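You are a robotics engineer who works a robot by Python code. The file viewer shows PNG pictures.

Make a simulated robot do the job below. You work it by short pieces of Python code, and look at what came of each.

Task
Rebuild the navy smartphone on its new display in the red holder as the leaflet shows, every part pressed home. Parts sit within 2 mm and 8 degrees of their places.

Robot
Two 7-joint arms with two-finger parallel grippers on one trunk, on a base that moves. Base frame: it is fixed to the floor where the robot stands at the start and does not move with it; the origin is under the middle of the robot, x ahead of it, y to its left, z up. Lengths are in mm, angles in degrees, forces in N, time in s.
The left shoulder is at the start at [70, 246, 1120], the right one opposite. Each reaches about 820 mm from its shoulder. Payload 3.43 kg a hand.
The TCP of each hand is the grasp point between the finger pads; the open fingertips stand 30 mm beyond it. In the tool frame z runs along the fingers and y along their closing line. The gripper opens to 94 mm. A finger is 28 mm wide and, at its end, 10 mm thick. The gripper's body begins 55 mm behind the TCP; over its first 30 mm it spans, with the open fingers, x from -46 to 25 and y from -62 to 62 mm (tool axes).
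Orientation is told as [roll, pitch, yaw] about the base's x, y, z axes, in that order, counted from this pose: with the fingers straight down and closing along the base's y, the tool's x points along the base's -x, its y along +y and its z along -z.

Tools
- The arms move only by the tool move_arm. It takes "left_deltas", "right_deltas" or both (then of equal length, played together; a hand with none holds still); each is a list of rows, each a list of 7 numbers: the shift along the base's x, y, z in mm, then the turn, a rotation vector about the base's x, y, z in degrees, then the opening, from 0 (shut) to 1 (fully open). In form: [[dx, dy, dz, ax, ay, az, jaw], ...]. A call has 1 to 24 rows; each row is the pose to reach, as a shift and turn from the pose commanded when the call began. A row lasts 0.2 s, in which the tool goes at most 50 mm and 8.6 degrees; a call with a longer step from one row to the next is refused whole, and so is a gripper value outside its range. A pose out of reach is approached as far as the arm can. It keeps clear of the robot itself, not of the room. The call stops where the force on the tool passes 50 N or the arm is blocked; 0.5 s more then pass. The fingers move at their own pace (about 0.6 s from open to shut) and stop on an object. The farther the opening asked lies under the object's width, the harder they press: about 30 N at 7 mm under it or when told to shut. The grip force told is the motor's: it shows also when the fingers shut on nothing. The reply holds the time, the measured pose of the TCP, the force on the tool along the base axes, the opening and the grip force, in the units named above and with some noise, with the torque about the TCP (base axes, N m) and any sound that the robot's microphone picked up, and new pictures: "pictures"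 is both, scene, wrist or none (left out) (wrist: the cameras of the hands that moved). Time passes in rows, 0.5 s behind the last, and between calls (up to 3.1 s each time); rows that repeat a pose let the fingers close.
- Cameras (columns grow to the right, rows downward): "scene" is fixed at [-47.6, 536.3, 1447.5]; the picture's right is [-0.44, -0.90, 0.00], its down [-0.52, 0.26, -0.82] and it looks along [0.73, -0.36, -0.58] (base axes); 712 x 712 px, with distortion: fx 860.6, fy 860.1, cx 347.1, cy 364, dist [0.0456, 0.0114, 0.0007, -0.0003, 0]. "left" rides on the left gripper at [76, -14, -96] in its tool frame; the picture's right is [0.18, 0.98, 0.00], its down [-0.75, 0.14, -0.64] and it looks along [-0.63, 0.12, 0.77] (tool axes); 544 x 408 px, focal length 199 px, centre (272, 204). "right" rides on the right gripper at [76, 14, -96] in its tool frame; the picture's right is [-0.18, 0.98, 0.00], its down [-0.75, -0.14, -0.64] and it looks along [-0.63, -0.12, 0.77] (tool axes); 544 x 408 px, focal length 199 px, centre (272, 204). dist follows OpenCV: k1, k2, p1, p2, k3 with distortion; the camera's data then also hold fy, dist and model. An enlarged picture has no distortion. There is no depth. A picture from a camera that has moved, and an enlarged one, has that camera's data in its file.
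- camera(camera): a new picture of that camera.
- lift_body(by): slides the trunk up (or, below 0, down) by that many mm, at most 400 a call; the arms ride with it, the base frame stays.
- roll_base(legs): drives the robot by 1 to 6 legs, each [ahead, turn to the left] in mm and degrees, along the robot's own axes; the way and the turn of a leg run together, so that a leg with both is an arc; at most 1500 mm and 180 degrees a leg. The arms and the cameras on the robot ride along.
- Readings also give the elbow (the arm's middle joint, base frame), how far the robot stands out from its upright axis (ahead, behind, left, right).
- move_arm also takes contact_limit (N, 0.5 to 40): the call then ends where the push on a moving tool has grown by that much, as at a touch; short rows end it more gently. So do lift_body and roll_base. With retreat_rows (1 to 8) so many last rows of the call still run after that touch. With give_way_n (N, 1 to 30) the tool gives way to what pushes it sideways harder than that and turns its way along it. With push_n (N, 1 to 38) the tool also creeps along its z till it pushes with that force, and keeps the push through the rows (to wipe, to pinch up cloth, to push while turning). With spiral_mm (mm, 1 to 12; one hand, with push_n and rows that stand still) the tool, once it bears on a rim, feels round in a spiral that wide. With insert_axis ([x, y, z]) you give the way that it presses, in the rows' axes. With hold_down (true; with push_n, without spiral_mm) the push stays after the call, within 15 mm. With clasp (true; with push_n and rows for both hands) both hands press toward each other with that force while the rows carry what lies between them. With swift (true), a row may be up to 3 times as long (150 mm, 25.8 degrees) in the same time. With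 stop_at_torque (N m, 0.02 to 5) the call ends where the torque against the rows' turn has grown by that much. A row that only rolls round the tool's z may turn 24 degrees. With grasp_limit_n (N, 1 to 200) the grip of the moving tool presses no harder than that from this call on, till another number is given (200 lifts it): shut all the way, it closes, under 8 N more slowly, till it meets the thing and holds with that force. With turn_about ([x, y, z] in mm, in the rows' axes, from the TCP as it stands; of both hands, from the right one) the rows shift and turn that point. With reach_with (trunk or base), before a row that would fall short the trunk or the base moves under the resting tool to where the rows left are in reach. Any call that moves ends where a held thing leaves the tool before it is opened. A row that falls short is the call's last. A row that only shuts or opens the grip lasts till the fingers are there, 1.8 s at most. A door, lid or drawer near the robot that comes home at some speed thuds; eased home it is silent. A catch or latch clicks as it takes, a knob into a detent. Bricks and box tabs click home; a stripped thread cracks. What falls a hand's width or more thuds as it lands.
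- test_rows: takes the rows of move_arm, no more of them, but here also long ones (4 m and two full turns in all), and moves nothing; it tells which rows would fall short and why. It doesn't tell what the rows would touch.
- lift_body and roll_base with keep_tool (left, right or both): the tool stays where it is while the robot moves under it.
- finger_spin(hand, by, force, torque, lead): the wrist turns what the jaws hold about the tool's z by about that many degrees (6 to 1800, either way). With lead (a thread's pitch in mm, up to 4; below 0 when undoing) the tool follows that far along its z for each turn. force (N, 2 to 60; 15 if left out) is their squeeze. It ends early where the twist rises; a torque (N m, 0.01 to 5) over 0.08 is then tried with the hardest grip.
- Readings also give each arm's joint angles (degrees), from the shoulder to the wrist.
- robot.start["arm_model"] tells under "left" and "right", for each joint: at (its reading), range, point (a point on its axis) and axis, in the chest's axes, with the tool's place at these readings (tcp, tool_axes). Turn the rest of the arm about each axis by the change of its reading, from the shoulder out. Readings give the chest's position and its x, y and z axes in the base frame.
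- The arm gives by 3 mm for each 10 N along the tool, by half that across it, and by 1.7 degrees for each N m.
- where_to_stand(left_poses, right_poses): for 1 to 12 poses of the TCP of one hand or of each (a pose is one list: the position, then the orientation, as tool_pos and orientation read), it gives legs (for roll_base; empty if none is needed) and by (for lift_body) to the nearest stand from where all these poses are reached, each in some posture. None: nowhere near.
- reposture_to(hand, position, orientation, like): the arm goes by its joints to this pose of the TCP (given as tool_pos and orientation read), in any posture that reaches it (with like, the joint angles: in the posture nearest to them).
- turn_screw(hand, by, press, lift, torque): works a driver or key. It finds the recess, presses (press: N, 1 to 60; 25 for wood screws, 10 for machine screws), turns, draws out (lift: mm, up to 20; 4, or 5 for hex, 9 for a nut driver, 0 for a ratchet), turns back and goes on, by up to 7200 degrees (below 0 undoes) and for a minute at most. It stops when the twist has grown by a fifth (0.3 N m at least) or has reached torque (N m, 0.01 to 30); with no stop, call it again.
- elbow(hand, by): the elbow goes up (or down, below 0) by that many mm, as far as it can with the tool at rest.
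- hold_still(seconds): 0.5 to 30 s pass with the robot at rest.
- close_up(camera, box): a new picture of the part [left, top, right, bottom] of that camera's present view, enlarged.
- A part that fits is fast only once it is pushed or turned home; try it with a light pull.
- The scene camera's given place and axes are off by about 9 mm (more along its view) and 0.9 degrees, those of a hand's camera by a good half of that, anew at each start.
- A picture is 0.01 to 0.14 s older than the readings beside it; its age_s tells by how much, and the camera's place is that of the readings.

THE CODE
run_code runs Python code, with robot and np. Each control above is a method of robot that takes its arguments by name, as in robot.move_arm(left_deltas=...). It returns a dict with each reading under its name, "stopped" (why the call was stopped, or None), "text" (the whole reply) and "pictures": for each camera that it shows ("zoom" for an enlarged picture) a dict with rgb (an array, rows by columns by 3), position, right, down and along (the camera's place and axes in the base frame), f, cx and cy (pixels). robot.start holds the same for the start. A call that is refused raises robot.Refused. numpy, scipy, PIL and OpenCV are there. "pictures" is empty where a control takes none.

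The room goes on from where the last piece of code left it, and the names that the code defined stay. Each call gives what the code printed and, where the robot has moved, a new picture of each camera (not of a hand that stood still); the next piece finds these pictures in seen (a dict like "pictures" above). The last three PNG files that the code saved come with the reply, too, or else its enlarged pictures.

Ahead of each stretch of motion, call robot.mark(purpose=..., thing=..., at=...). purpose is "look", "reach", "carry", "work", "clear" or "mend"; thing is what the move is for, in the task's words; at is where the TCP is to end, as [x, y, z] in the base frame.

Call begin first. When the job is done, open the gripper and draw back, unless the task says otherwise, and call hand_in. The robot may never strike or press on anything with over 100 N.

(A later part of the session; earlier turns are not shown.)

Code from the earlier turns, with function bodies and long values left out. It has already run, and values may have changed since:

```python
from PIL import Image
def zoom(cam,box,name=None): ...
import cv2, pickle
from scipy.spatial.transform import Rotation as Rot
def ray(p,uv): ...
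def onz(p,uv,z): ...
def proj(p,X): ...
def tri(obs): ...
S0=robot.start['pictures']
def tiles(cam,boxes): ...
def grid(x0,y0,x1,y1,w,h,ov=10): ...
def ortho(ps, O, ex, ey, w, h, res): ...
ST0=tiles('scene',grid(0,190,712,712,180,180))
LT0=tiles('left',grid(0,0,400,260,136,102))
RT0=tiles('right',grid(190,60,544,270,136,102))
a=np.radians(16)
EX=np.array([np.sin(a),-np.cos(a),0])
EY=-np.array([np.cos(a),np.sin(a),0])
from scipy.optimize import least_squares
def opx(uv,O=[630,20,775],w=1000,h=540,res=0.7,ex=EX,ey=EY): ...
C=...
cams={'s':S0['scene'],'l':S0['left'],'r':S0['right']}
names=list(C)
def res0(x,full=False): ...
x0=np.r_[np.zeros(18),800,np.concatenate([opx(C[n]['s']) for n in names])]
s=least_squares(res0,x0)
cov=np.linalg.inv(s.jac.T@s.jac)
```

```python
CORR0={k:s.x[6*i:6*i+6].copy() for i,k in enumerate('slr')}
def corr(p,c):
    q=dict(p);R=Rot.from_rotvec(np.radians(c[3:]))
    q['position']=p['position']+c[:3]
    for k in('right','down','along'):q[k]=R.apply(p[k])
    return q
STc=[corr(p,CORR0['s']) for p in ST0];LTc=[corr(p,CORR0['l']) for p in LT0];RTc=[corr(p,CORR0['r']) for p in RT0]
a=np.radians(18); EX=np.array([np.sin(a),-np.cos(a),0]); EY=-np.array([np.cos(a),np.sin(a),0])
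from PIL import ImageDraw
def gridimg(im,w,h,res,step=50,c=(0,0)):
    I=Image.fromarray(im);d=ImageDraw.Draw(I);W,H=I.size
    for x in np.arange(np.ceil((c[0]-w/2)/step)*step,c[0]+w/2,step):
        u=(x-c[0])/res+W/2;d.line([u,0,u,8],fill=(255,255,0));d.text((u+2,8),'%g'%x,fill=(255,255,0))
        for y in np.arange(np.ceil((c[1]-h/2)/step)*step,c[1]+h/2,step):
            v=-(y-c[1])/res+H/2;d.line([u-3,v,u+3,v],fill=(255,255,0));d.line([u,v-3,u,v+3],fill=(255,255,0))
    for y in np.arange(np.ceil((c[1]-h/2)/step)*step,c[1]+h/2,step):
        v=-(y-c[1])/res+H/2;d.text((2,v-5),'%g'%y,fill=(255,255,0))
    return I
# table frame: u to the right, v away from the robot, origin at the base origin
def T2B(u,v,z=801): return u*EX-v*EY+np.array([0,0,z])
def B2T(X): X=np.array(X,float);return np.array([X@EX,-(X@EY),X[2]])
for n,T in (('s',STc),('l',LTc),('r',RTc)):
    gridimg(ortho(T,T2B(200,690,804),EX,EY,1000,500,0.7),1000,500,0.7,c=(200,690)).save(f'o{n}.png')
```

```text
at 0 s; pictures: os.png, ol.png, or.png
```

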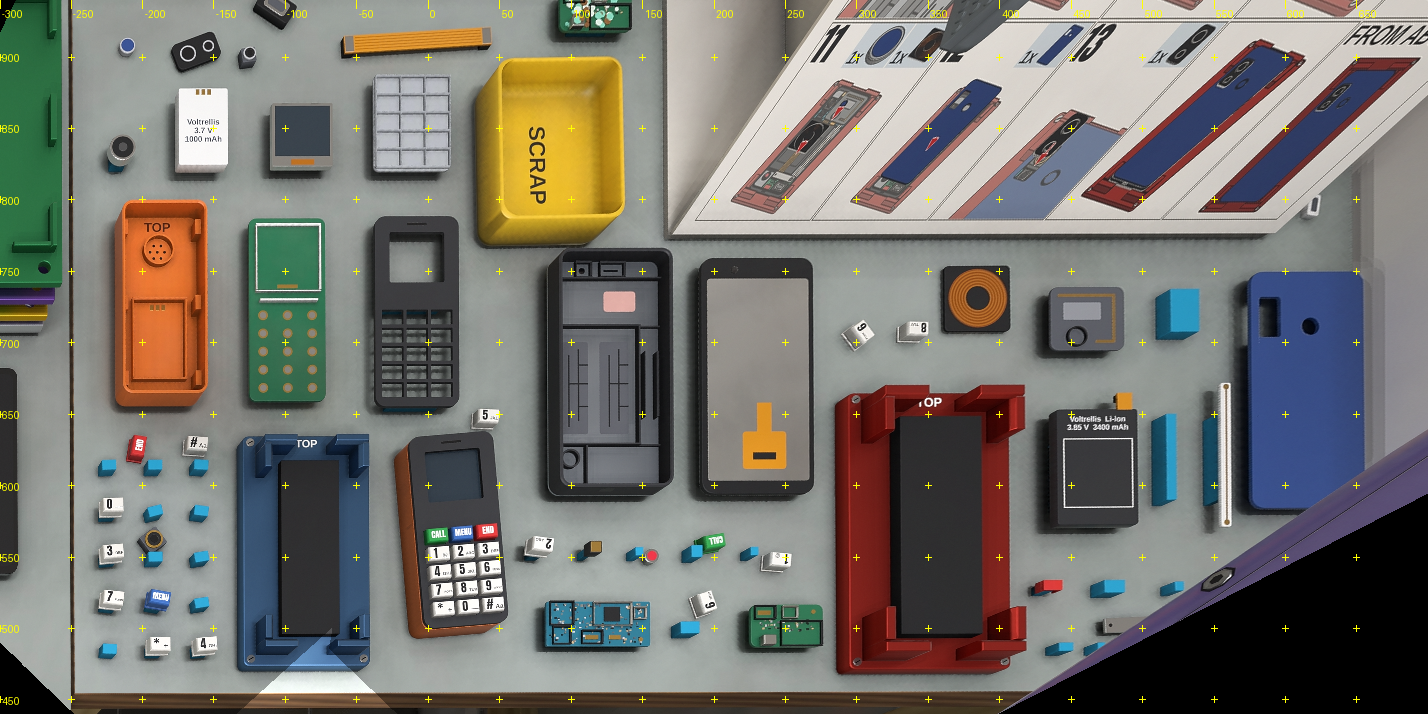

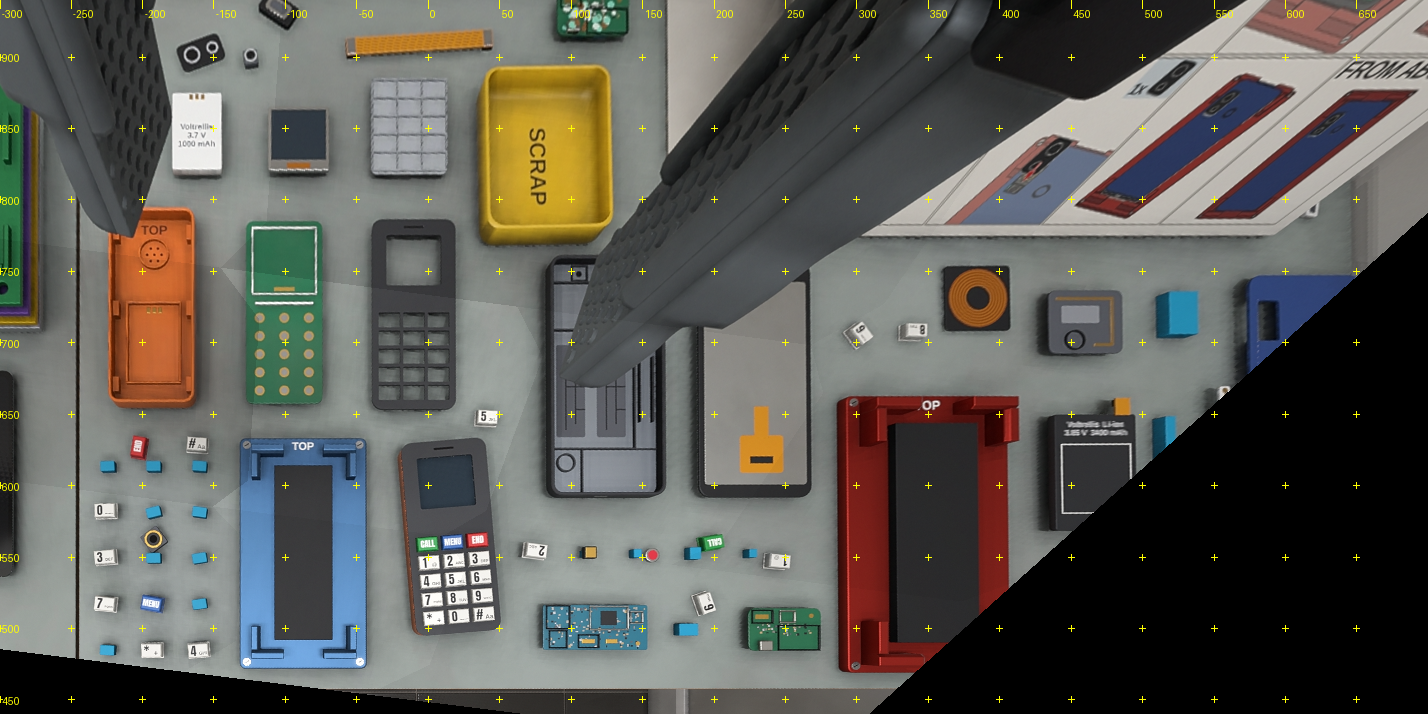

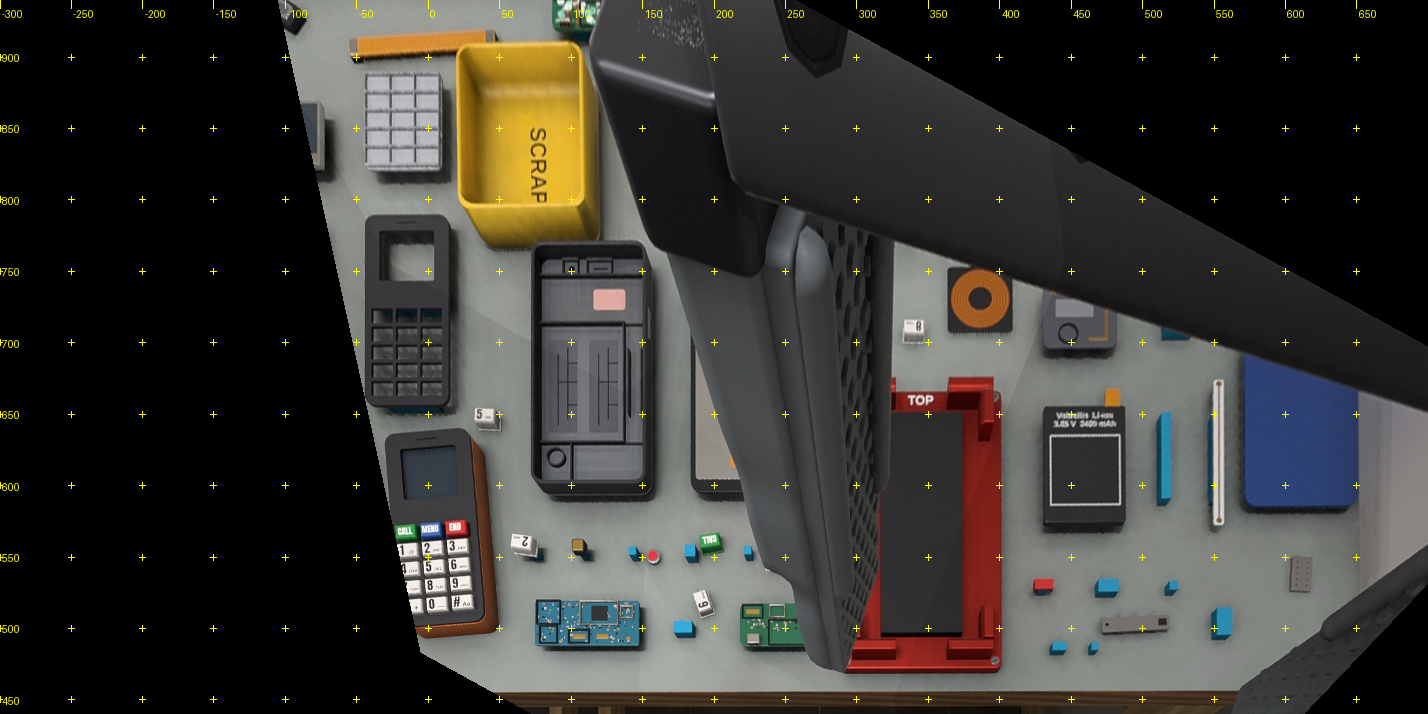

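```python
sc=corr(S0['scene'],CORR0['s']);rc=corr(S0['right'],CORR0['r']);lc=corr(S0['left'],CORR0['l'])
za=corr(zoom('right',[120,0,400,210],'z1.png'),CORR0['r'])
zb=corr(zoom('scene',[480,420,712,712],'z2.png'),CORR0['s'])
zc=corr(zoom('scene',[470,0,712,280],'z3.png'),CORR0['s'])
for uv in [(162,0),(237,120)]: print('r base',B2T(onz(rc,uv,0)))
for uv in [(150,0),(232,127)]: print('r top of skirting',B2T(onz(rc,uv,80)))
for uv in [(650,640),(712,680)]: print('s base',B2T(onz(sc,uv,0)))
print('leg',B2T(onz(sc,(630,668),0)))
```

```text
r base [649.21 -39.93   0.  ]
r base [654.95 490.6    0.  ]
r top of skirting [665.49 -39.42  80.  ]
r top of skirting [675.07 492.39  80.  ]
s base [674.02 505.33   0.  ]
s base [678.2  379.53  -0.  ]
leg [588.12 498.36   0.  ]
at 0 s; pictures: z1.png, z2.png, z3.png
```

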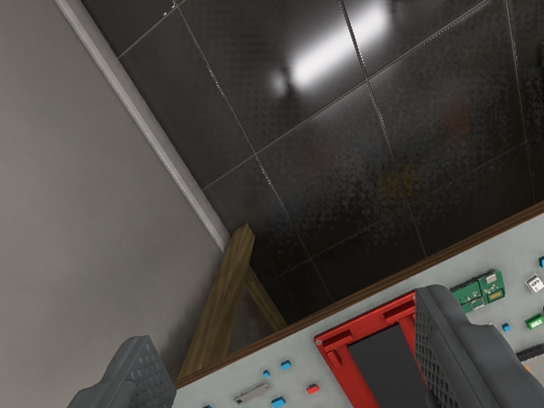

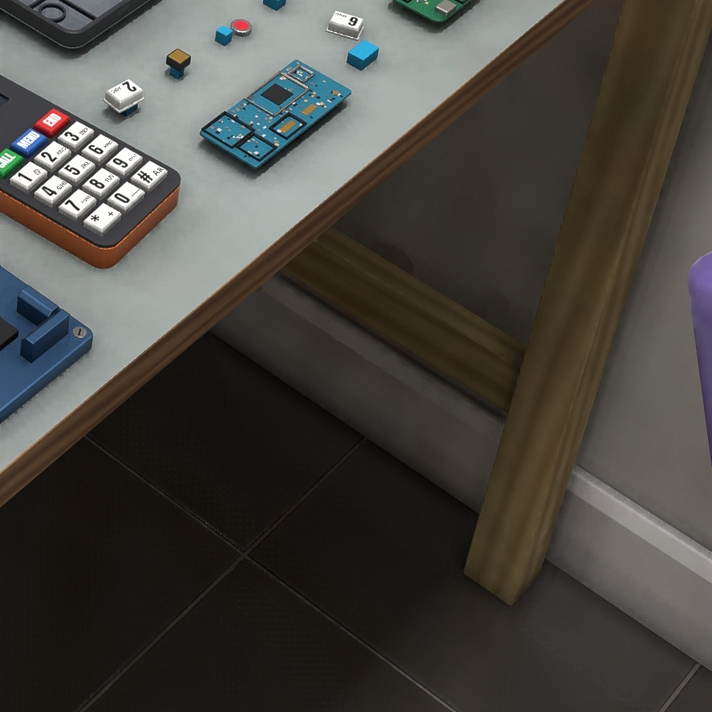

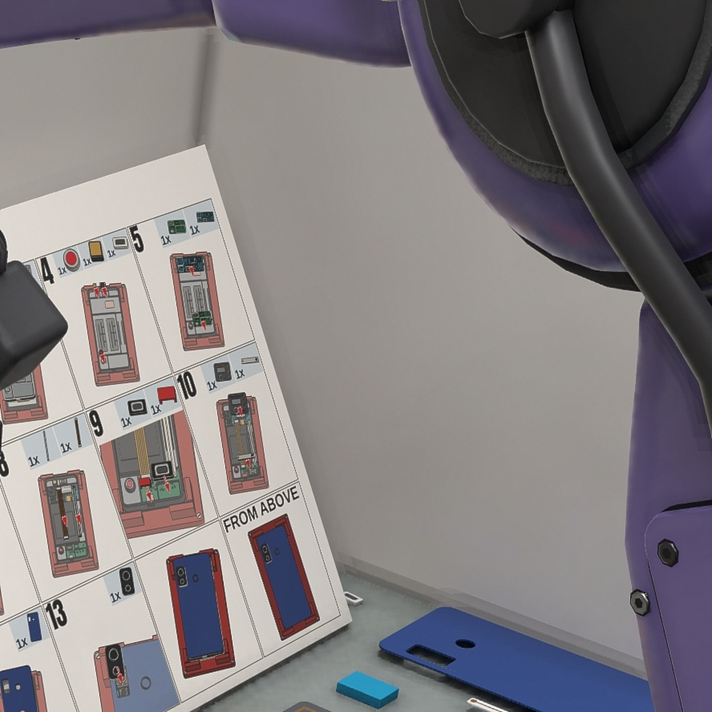

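```python
for uv in [(120,58),(203,189)]: print('r base',B2T(onz(za,uv,0)))
for uv in [(545,557),(712,672),(210,335)]: print('s base',B2T(onz(zb,uv,0)))
# leaflet: bottom right corner, top right corner
print('leaflet BR',B2T(onz(zc,(350,625),801)))
o,d=ray(zc,(205,145));ot,dt=B2T(o),B2T(d);t=(595-ot[0])/dt[0];print('leaflet TR',ot+t*dt)
# wall corner
for uv in [(200,140),(212,35)]:
    o,d=ray(zc,uv);ot,dt=B2T(o),B2T(d)
    for U in (670,680,690): t=(U-ot[0])/dt[0];print('corner',ot+t*dt)
for uv in [(0,425),(100,381),(290,295)]: print('back edge',B2T(onz(sc,uv,801)))
def P(u,v,z,yaw=0): return list(map(float,T2B(u,v,z)))+[0,0,18+yaw]
L=[P(-210,908,833),P(-108,932,833),P(-10,912,833),P(-192,563,833),P(330,630,855),P(360,510,855)]
Rr=[P(618,795,833),P(611,538,833),P(123,680,840),P(115,503,835),P(347,570,850)]
r=robot.where_to_stand(left_poses=L,right_poses=Rr);print(r['text'])
```

```text
r base [646.15  65.67   0.  ]
r base [645.93 366.22   0.  ]
s base [649.51 499.47   0.  ]
s base [648.5  355.66  -0.  ]
s base [643.57 832.39  -0.  ]
leaflet BR [592.24 777.73 801.  ]
leaflet TR [ 595.    929.76 1063.46]
corner [ 670.    987.35 1040.52]
corner [ 680.    994.49 1037.18]
corner [ 690.   1001.63 1033.84]
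corner [ 670.    987.09 1104.48]
corner [ 680.    994.23 1101.68]
corner [ 690.   1001.37 1098.87]
back edge [-270.89  976.23  801.  ]
back edge [-142.63  973.3   801.  ]
back edge [167.25 970.74 801.  ]
legs: [[0.0, -11.3], [382.4, 0.0], [0.0, 26.3]]
by: 100.0
at 0 s; pictures: scene
```

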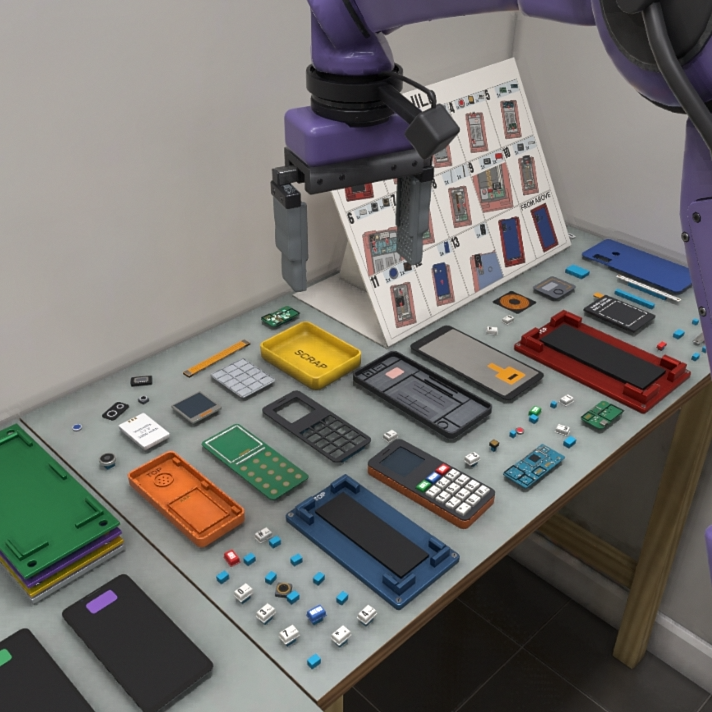

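```python
ST1=[corr(p,CORR0['s']) for p in tiles('scene',grid(330,50,712,500,118,118,ov=16)+grid(50,295,340,470,118,118,ov=16)+[[230,540,348,658]])]
pickle.dump(ST1,open('st1.pkl','wb'))
up=np.array([0,152,262.5]);up/=np.linalg.norm(up)
UPB=T2B(0,up[1],up[2]);LC=T2B(380,853,932)
im=ortho(ST1,LC,EX,-UPB,440,310,0.2)
Image.fromarray(im).crop((0,150,1300,1550)).save('lf1.png');Image.fromarray(im).crop((900,150,2200,1550)).save('lf2.png')
```

```text
at 0 s; pictures: lf1.png, lf2.png
```

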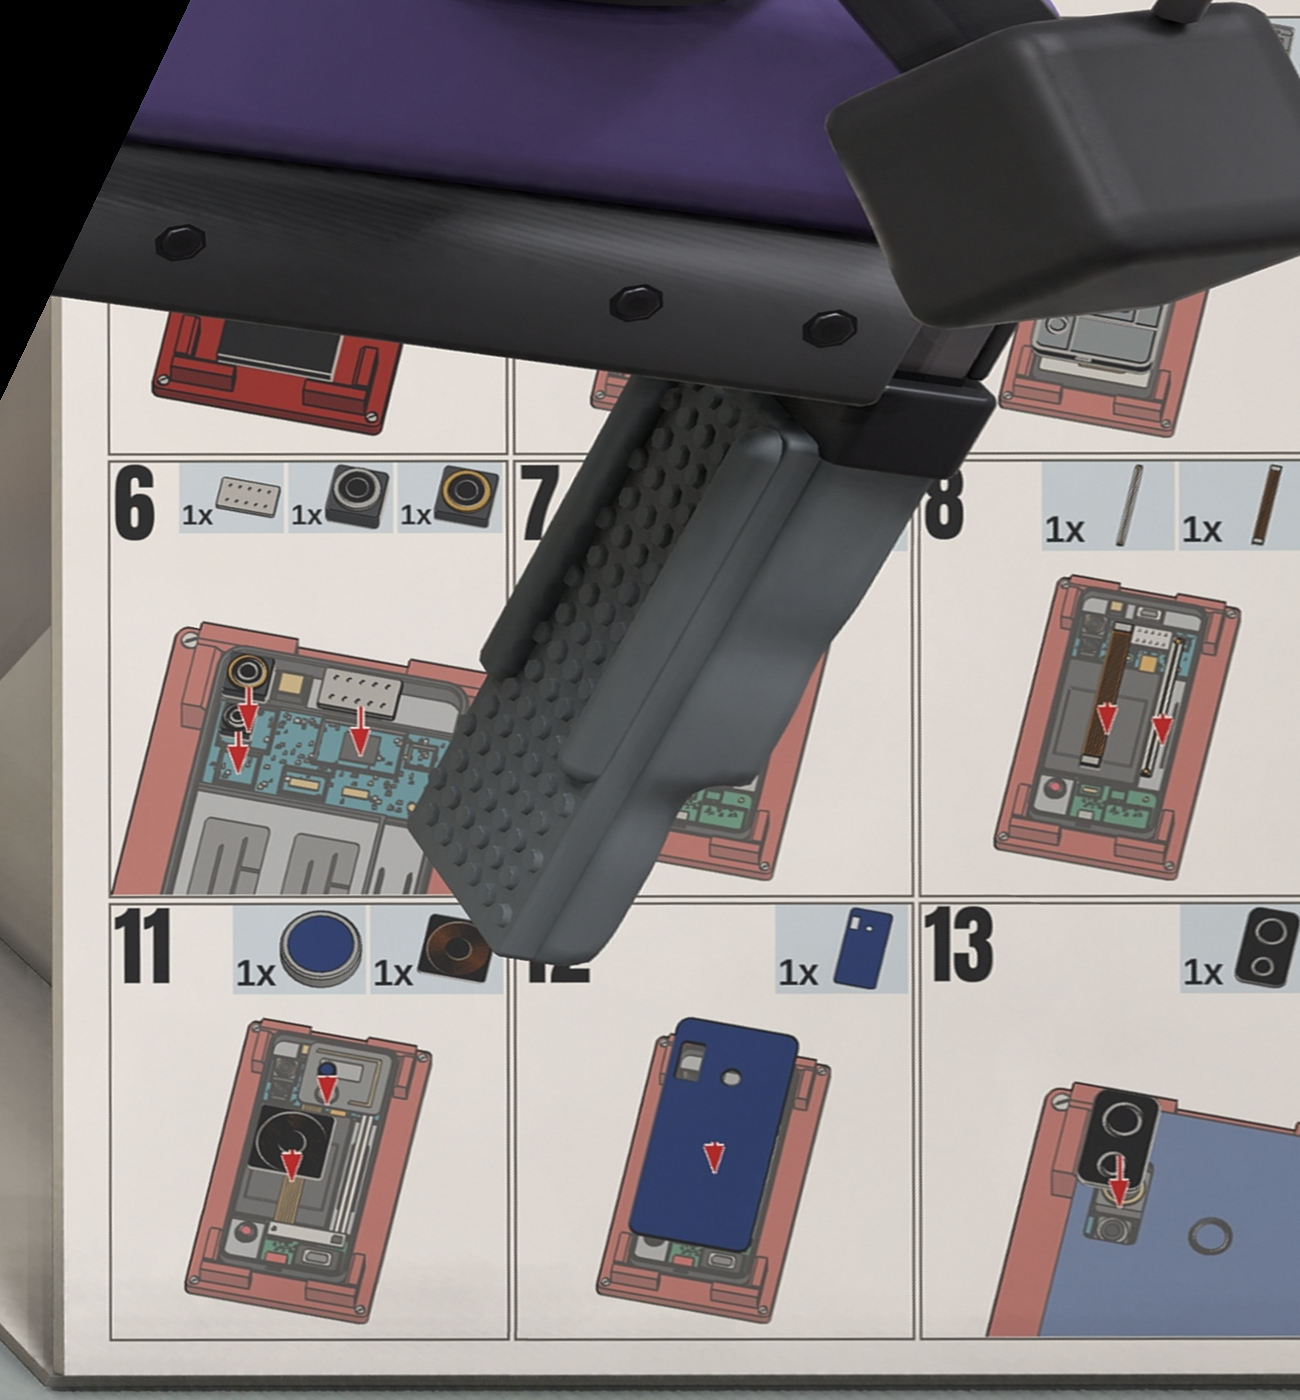

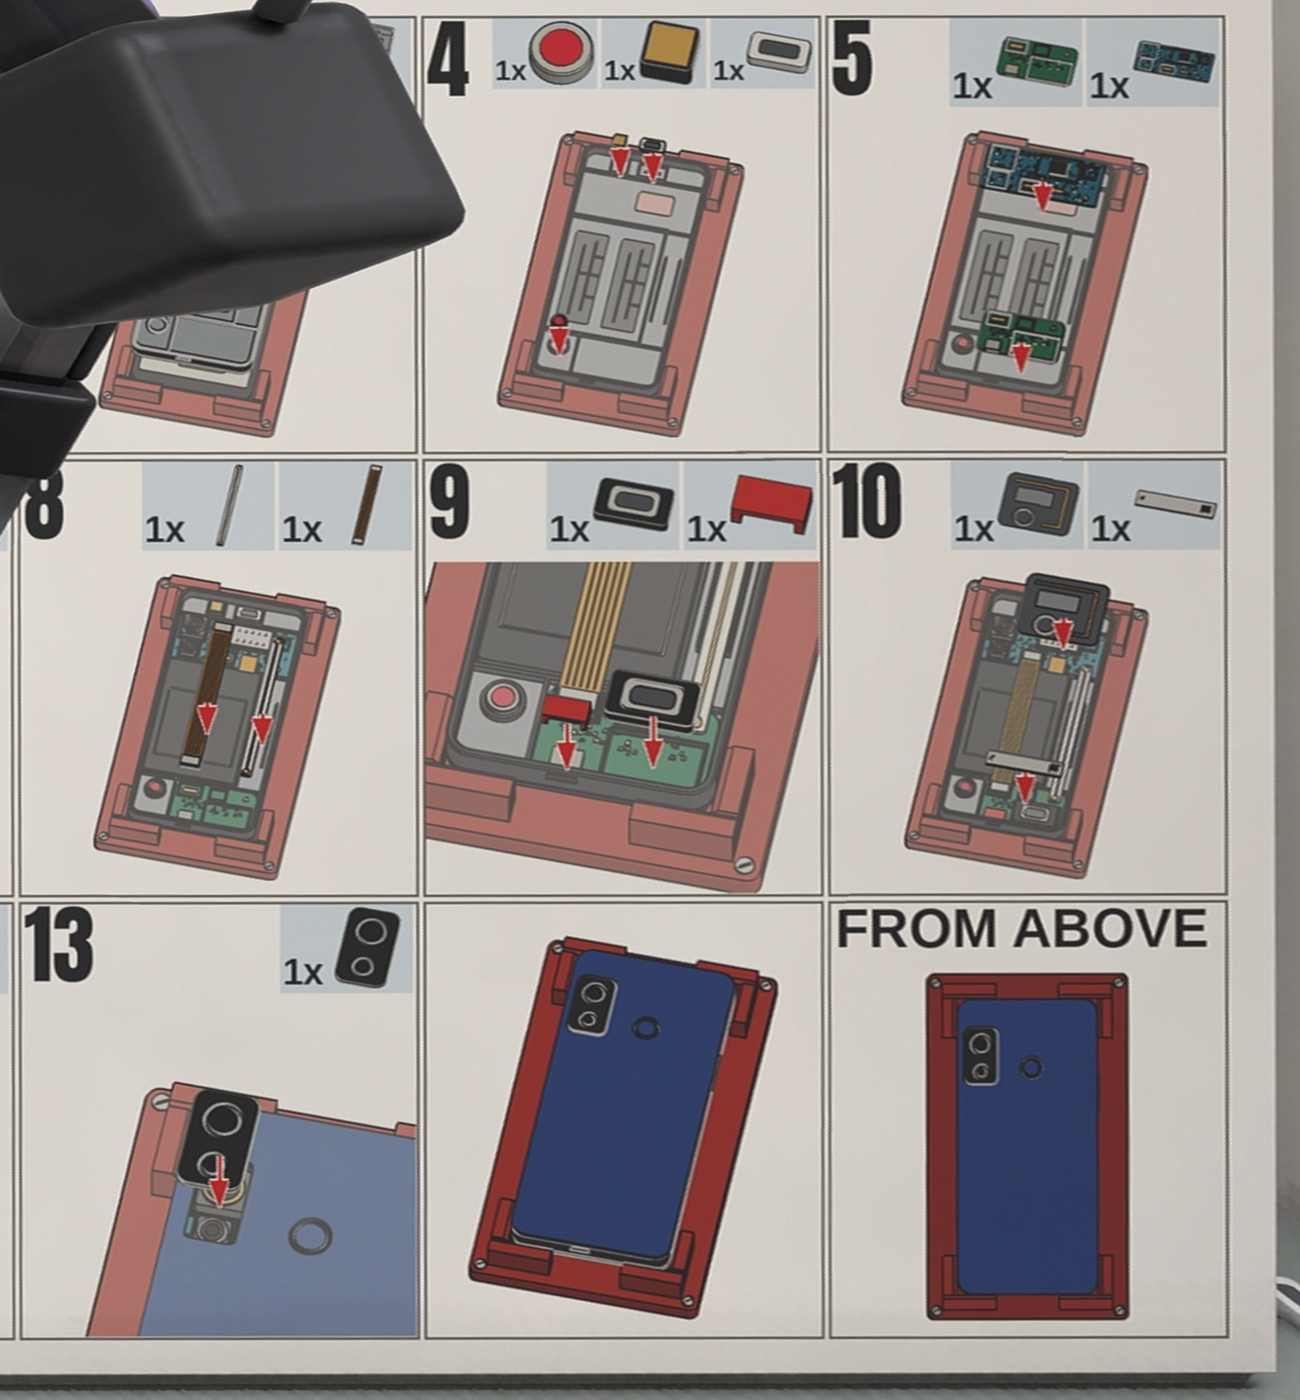

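```python
LOG=[]
def show(r,keys=None):
    print({k:v for k,v in r.items() if k not in('pictures','text','chest axes') and (keys is None or any(s in k for s in keys) or k=='stopped')})
robot.mark(purpose='reach',thing='display',at=[float(x) for x in T2B(227,676,900)])
r=robot.roll_base(legs=[[160,0]]);print(r['text']);LOG.append(r)
```

```text
time_s: 2.1
left_tool_pos: [686.3, 268.2, 1122.2]
left_orientation: [0.1, -0.1, 0.0]
left_contact_force: [0.2, -0.1, 0.2]
left_ft_torque: [0.01, 0.0, 0.0]
left_opening: 94.1
left_grip_force: 0.0
left_joint angles: [159.7, 6.1, 2.3, 86.7, 18.7, -87.1, 27.5]
left_elbow: [361.3, 276.8, 1380.3]
right_tool_pos: [599.2, -226.2, 1050.9]
right_orientation: [0.0, 0.0, 0.0]
right_contact_force: [-0.1, -0.1, 0.1]
right_ft_torque: [-0.02, 0.02, 0.0]
right_opening: 94.2
right_grip_force: 0.1
right_joint angles: [169.0, 15.3, 11.6, 114.6, -0.9, -69.2, 38.6]
right_elbow: [312.1, -315.9, 1387.7]
trunk travel left (down, up): [-700.0, 140.0]
robot x, y, heading: [161.7, 1.8, 0.1]
stands out: [581.0, 272.0, 330.0, 380.0]
chest position: [159.9, -0.2, 1120.0]
chest axes: [[1.0, 0.0007, 0.0009], [-0.0007, 1.0, 0.0], [-0.0009, 0.0, 1.0]]
at 2 s; pictures: scene, right, left
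```

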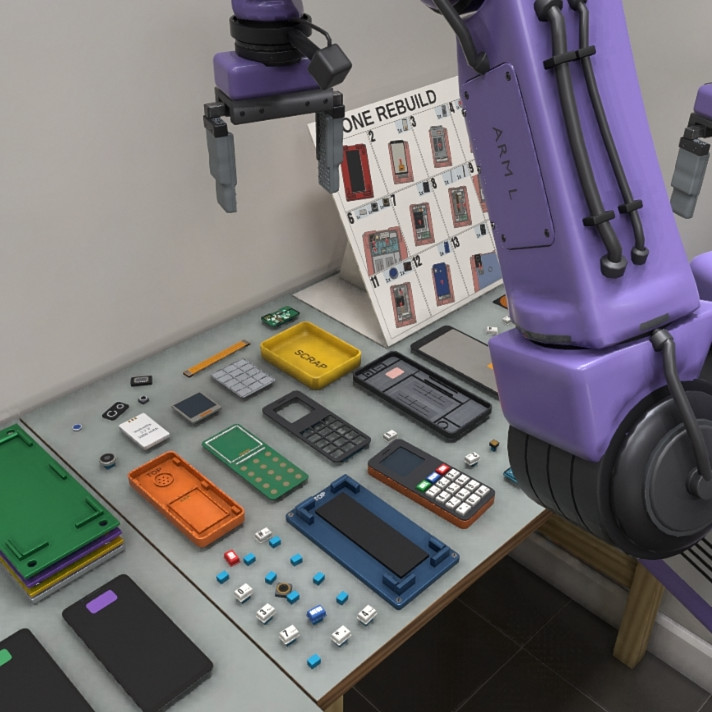

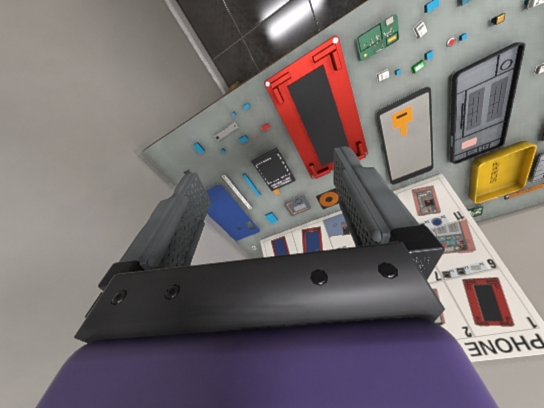

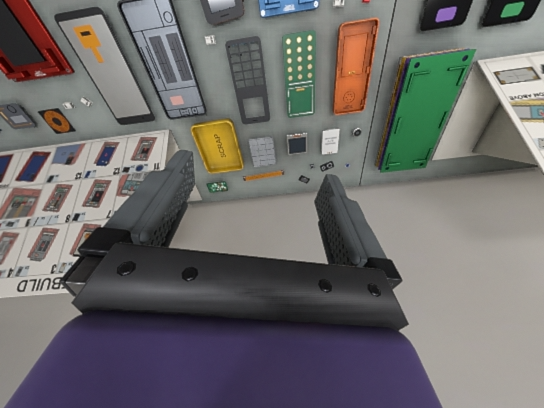

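```python
def pose(r,h):
    return np.array(r[h+'_tool_pos'],float),Rot.from_euler('xyz',r[h+'_orientation'],degrees=True).as_matrix()@np.diag([-1.,1,-1])
ST2=[corr(p,CORR0['s']) for p in tiles('scene',grid(320,80,480,270,118,118,ov=16))]
Image.fromarray(ortho(ST2,LC+UPB*50-EX*80,EX,-UPB,270,220,0.2)).save('lf1.png')
zoom('scene',[500,420,712,712],'z2.png')
RT1=tiles('right',grid(130,0,544,270,136,102));LT1=tiles('left',grid(0,0,400,215,136,102))
print(seen['right']['position'],seen['left']['position'])
gridimg(ortho([corr(p,CORR0['r']) for p in RT1],T2B(400,650,804),EX,EY,600,420,0.42),600,420,0.42,c=(400,650)).save('or.png')
```

```text
[ 522.7 -210.8 1146.7] [ 609.5  252.5 1219.5]
at 2 s; pictures: lf1.png, z2.png, or.png
```

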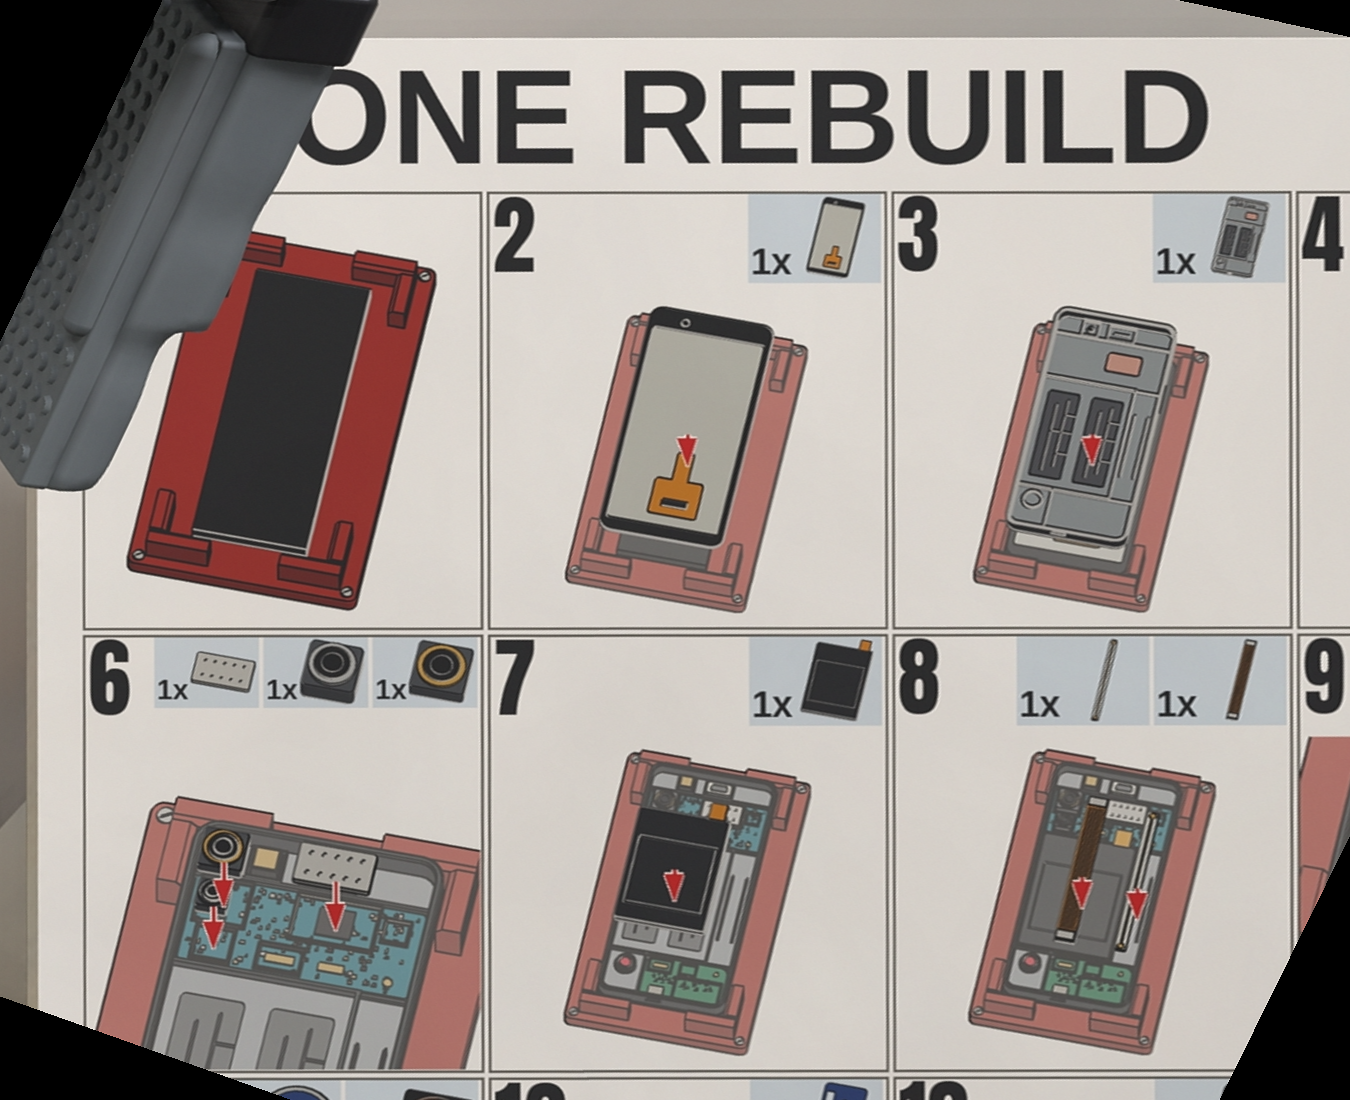

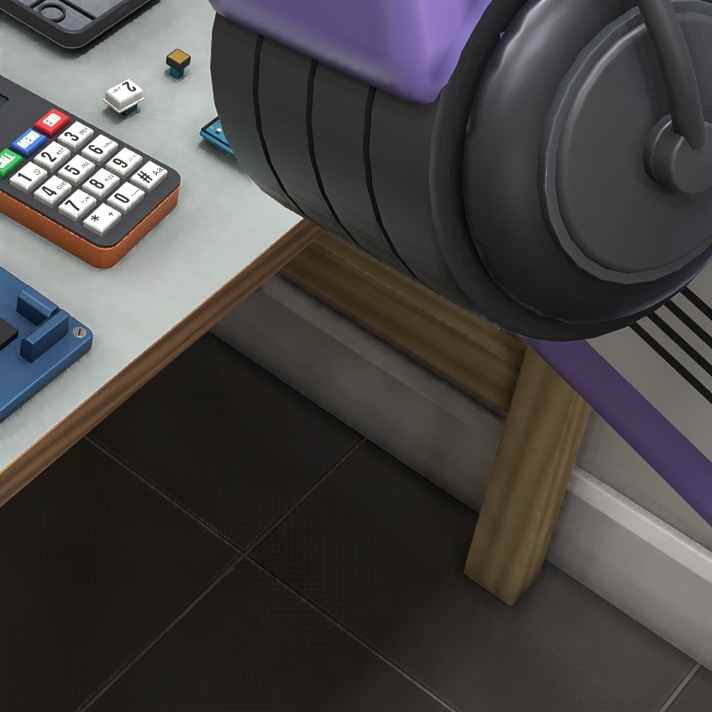

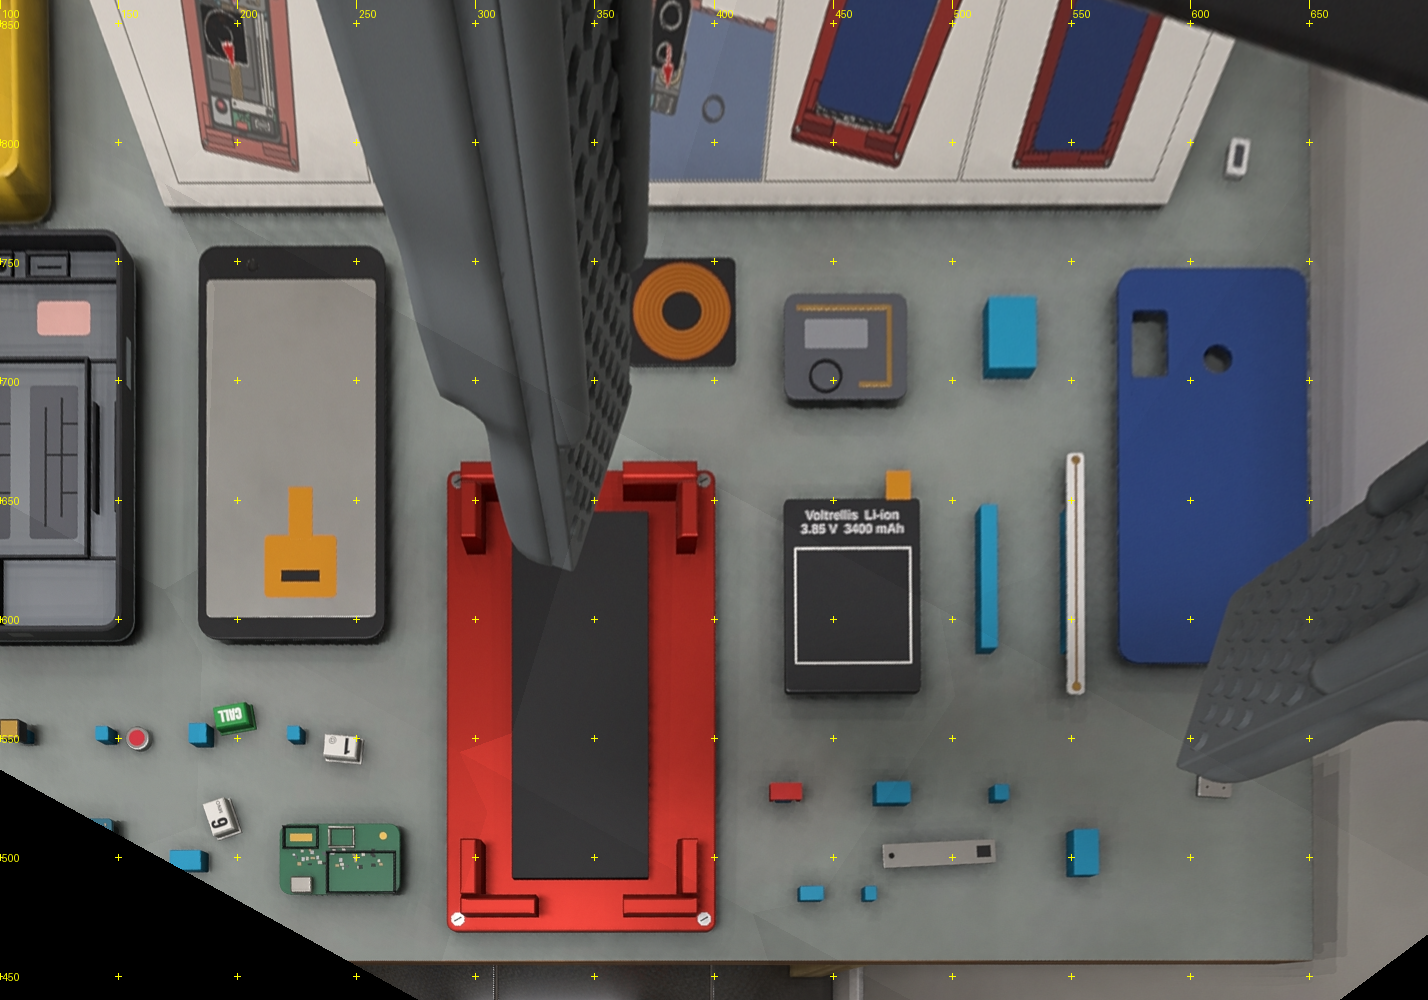

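```python
sc=corr(seen['scene'],CORR0['s'])
for uv in [(640,562),(712,628)]:
    o,d=ray(sc,uv)
    for y in (120,170,200): print(o+d*(y-o[1])/d[1]-[160,0,0])
r=robot.roll_base(legs=[[100,0]]);show(r);LOG.append(r)
```

```text
[131.05 120.   912.03]
[ 92.31 170.   974.77]
[  69.06  200.   1012.41]
[ 57.17 120.   916.83]
[ 27.21 170.   979.  ]
[   9.23  200.   1016.3 ]
{'stopped': None, 'time_s': 3.7, 'left_tool_pos': [788.9, 268.4, 1119.7], 'left_orientation': [0.1, 0.1, 0.0], 'left_contact_force': [0.0, -0.3, 0.2], 'left_ft_torque': [-0.02, 0.02, 0.0], 'left_opening': 94.1, 'left_grip_force': 0.0, 'left_joint angles': [159.7, 6.1, 2.3, 86.7, 18.6, -87.1, 27.5], 'left_elbow': [457.4, 274.6, 1380.4], 'right_tool_pos': [701.3, -224.8, 1049.4], 'right_orientation': [0.0, 0.1, 0.0], 'right_contact_force': [-0.6, -1.0, 0.5], 'right_ft_torque': [0.01, -0.02, 0.0], 'right_opening': 94.2, 'right_grip_force': 0.0, 'right_joint angles': [169.0, 15.3, 11.6, 114.6, -0.9, -69.2, 38.6], 'right_elbow': [411.0, -319.5, 1388.6], 'trunk travel left (down, up)': [-700.0, 140.0], 'robot x, y, heading': [260.2, 0.0, 0.1], 'stands out': [585.0, 272.0, 330.0, 380.0], 'chest position': [262.8, 0.1, 1119.0]}
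at 4 s; pictures: scene, right, left
```

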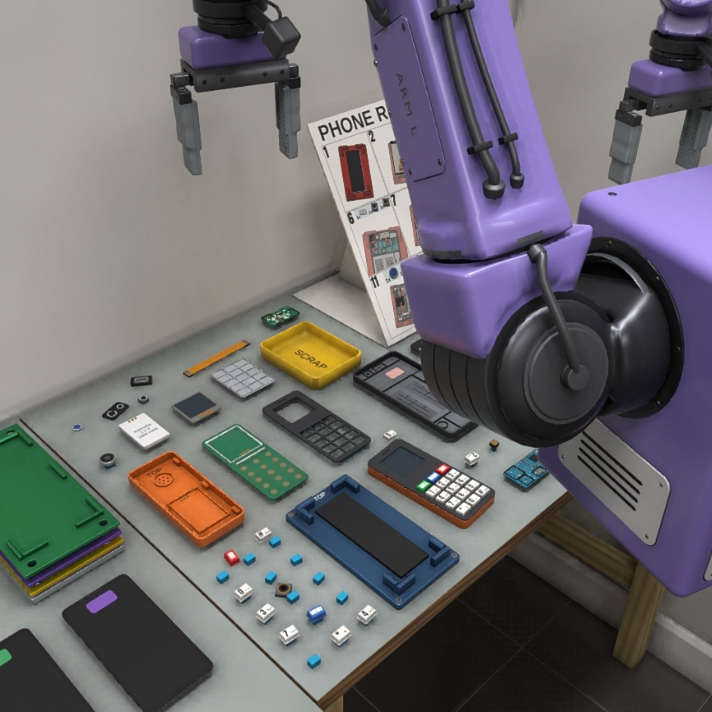

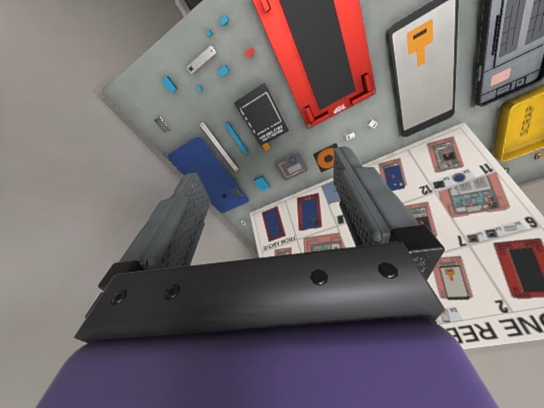

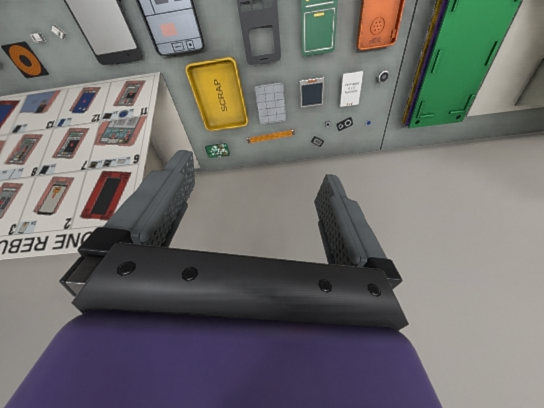

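```python
import time, os
print(os.cpu_count())
lib=r'''
import numpy as np, cv2, pickle, time
from PIL import Image, ImageDraw
from scipy.spatial.transform import Rotation as Rot
from scipy.optimize import least_squares
A0=np.radians(18)
M_TB=np.array([[np.sin(A0),-np.cos(A0),0],[np.cos(A0),np.sin(A0),0],[0,0,1]])  # base -> table axes
F0=198.6
def mosaic(ts,k,cam,rows=306):
    W,H=int(544*k),int(rows*k);f=F0*k;cx,cy=272*k,204*k
    out=np.zeros((H,W,3),np.uint8);best=np.full((H,W),-1.,np.float32)
    for p in ts:
        s=p['f']/f;hh,ww=p['rgb'].shape[:2]
        x0=max(0,int(np.floor(cx-p['cx']/s)));x1=min(W,int(np.ceil(cx+(ww-p['cx'])/s)))
        y0=max(0,int(np.floor(cy-p['cy']/s)));y1=min(H,int(np.ceil(cy+(hh-p['cy'])/s)))
        if x1<=x0 or y1<=y0: continue
        X,Y=np.meshgrid(((np.arange(x0,x1)+.5-cx)*s+p['cx']-.5).astype(np.float32),((np.arange(y0,y1)+.5-cy)*s+p['cy']-.5).astype(np.float32))
        m=np.minimum(np.minimum(X,ww-1-X),np.minimum(Y,hh-1-Y))+(1000 if s>0.9 else 0)
        im=cv2.remap(p['rgb'],X,Y,cv2.INTER_CUBIC,borderMode=cv2.BORDER_REPLICATE)
        kk=m>best[y0:y1,x0:x1];out[y0:y1,x0:x1][kk]=im[kk];best[y0:y1,x0:x1][kk]=m[kk]
    p=ts[0]
    R=M_TB@np.stack([p['right'],p['down'],p['along']],1);U,_,Vt=np.linalg.svd(R);R=U@Vt
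    o=M_TB@p['position']
    return dict(img=out,f=f,cx=cx,cy=cy,R0=R,o0=o,R=R.copy(),o=o.copy(),cam=cam)
def vproj(v,X):
    c=(np.atleast_2d(X)-v['o'])@v['R']
    z=np.maximum(c[:,2:3],1e-3)
    return c[:,:2]/z*v['f']+[v['cx'],v['cy']]
def vray(v,uv):
    uv=np.atleast_2d(uv);d=np.c_[(uv-[v['cx'],v['cy']])/v['f'],np.ones(len(uv))]@v['R'].T
    return d/np.linalg.norm(d,axis=1,keepdims=True)
def vonz(v,uv,z):
    d=vray(v,uv);return v['o']+d*((z-v['o'][2])/d[:,2:3])
def vortho(v,c,z,w,h,res,gray=False,ang=0):
    W,H=int(round(w/res)),int(round(h/res))
    ca,sa=np.cos(np.radians(ang)),np.sin(np.radians(ang));e1=np.array([ca,sa,0])*res;e2=np.array([sa,-ca,0])*res
    X0=np.array([c[0],c[1],z])+e1*(.5-W/2)+e2*(.5-H/2)
    K=np.array([[v['f'],0,v['cx']-.5],[0,v['f'],v['cy']-.5],[0,0,1]])
    Hm=K@v['R'].T@np.stack([e1,e2,X0-v['o']],1)
    img=v['img']
    if gray:
        if 'g' not in v: v['g']=cv2.cvtColor(img,cv2.COLOR_RGB2GRAY)
        img=v['g']
    out=cv2.warpPerspective(img,Hm,(W,H),flags=cv2.INTER_CUBIC|cv2.WARP_INVERSE_MAP)
    den=Hm[2,0]*np.arange(W)[None,:]+Hm[2,1]*np.arange(H)[:,None]+Hm[2,2]
    out[den<=0]=0
    return out
def gimg(im,c,res,step=10,gain=1.0,polys=(),dots=True):
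    if gain!=1: im=(255*(im/255.)**(1/gain)).astype(np.uint8)
    I=Image.fromarray(im);d=ImageDraw.Draw(I);W,H=I.size;w,h=W*res,H*res
    xs=np.arange(np.ceil((c[0]-w/2)/step)*step,c[0]+w/2,step);ys=np.arange(np.ceil((c[1]-h/2)/step)*step,c[1]+h/2,step)
    U=lambda x:(x-c[0])/res+W/2-.5;V=lambda y:-(y-c[1])/res+H/2-.5
    for x in xs:
        d.line([U(x),0,U(x),8],fill=(255,255,0));d.text((U(x)+2,8),'%g'%x,fill=(255,255,0))
        if dots:
            for y in ys: d.line([U(x)-2,V(y),U(x)+2,V(y)],fill=(255,255,0));d.line([U(x),V(y)-2,U(x),V(y)+2],fill=(255,255,0))
    for y in ys: d.line([0,V(y),8,V(y)],fill=(255,255,0));d.text((10,V(y)-5),'%g'%y,fill=(255,255,0))
    for P,col in polys:
        q=[(U(x),V(y)) for x,y in np.array(P)[:,:2]];d.line(q+q[:1],fill=col)
    return I
def hcat(Is):
    W=sum(I.size[0]+4 for I in Is);H=max(I.size[1] for I in Is);O=Image.new('RGB',(W,H));x=0
    for I in Is:O.paste(I,(x,0));x+=I.size[0]+4
    return O
def vcat(Is):
    H=sum(I.size[1]+4 for I in Is);W=max(I.size[0] for I in Is);O=Image.new('RGB',(W,H));y=0
    for I in Is:O.paste(I,(0,y));y+=I.size[1]+4
    return O
def rect(c,w,h,ang=0):
    ca,sa=np.cos(np.radians(ang)),np.sin(np.radians(ang))
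    return np.array(c[:2])+np.array([[-w,-h],[w,-h],[w,h],[-w,h]])/2@np.array([[ca,sa],[-sa,ca]])
def circ(c,r): t=np.linspace(0,2*np.pi,48);return np.array(c[:2])+r*np.c_[np.cos(t),np.sin(t)]
'''
open('lib.py','w').write(lib);exec(lib)
def grab(cam,k=4,rows=306,cols=(0,544)):
    w,h=544/k,408/k
    bs=[[x,y,x+w,y+h] for y in np.arange(0,rows-1,h) for x in np.arange(0,543,w) if x+w>cols[0] and x<cols[1]]
    ts=[zoom(cam,[float(t) for t in b]) for b in bs]
    return mosaic(ts,k,cam,rows)
t=time.time()
V={}
V['R0']=mosaic(RT0,4,'right');V['L0']=mosaic(LT0,4,'left');V['R1']=mosaic(RT1,4,'right');V['L1']=mosaic(LT1,4,'left')
V['R2']=grab('right');V['L2']=grab('left')
print(time.time()-t, RT1[0]['f'],RT1[0]['cx'],RT1[0]['cy'],repr(RT1[0]['right'].tolist()))
Image.fromarray(V['R2']['img']).save('a.png')
```

```text
2
15.06834888458252 794.6 568.0 816.0 [0.1836, 0.983, 0.0003]
at 4 s; pictures: none, as the robot has not moved
```

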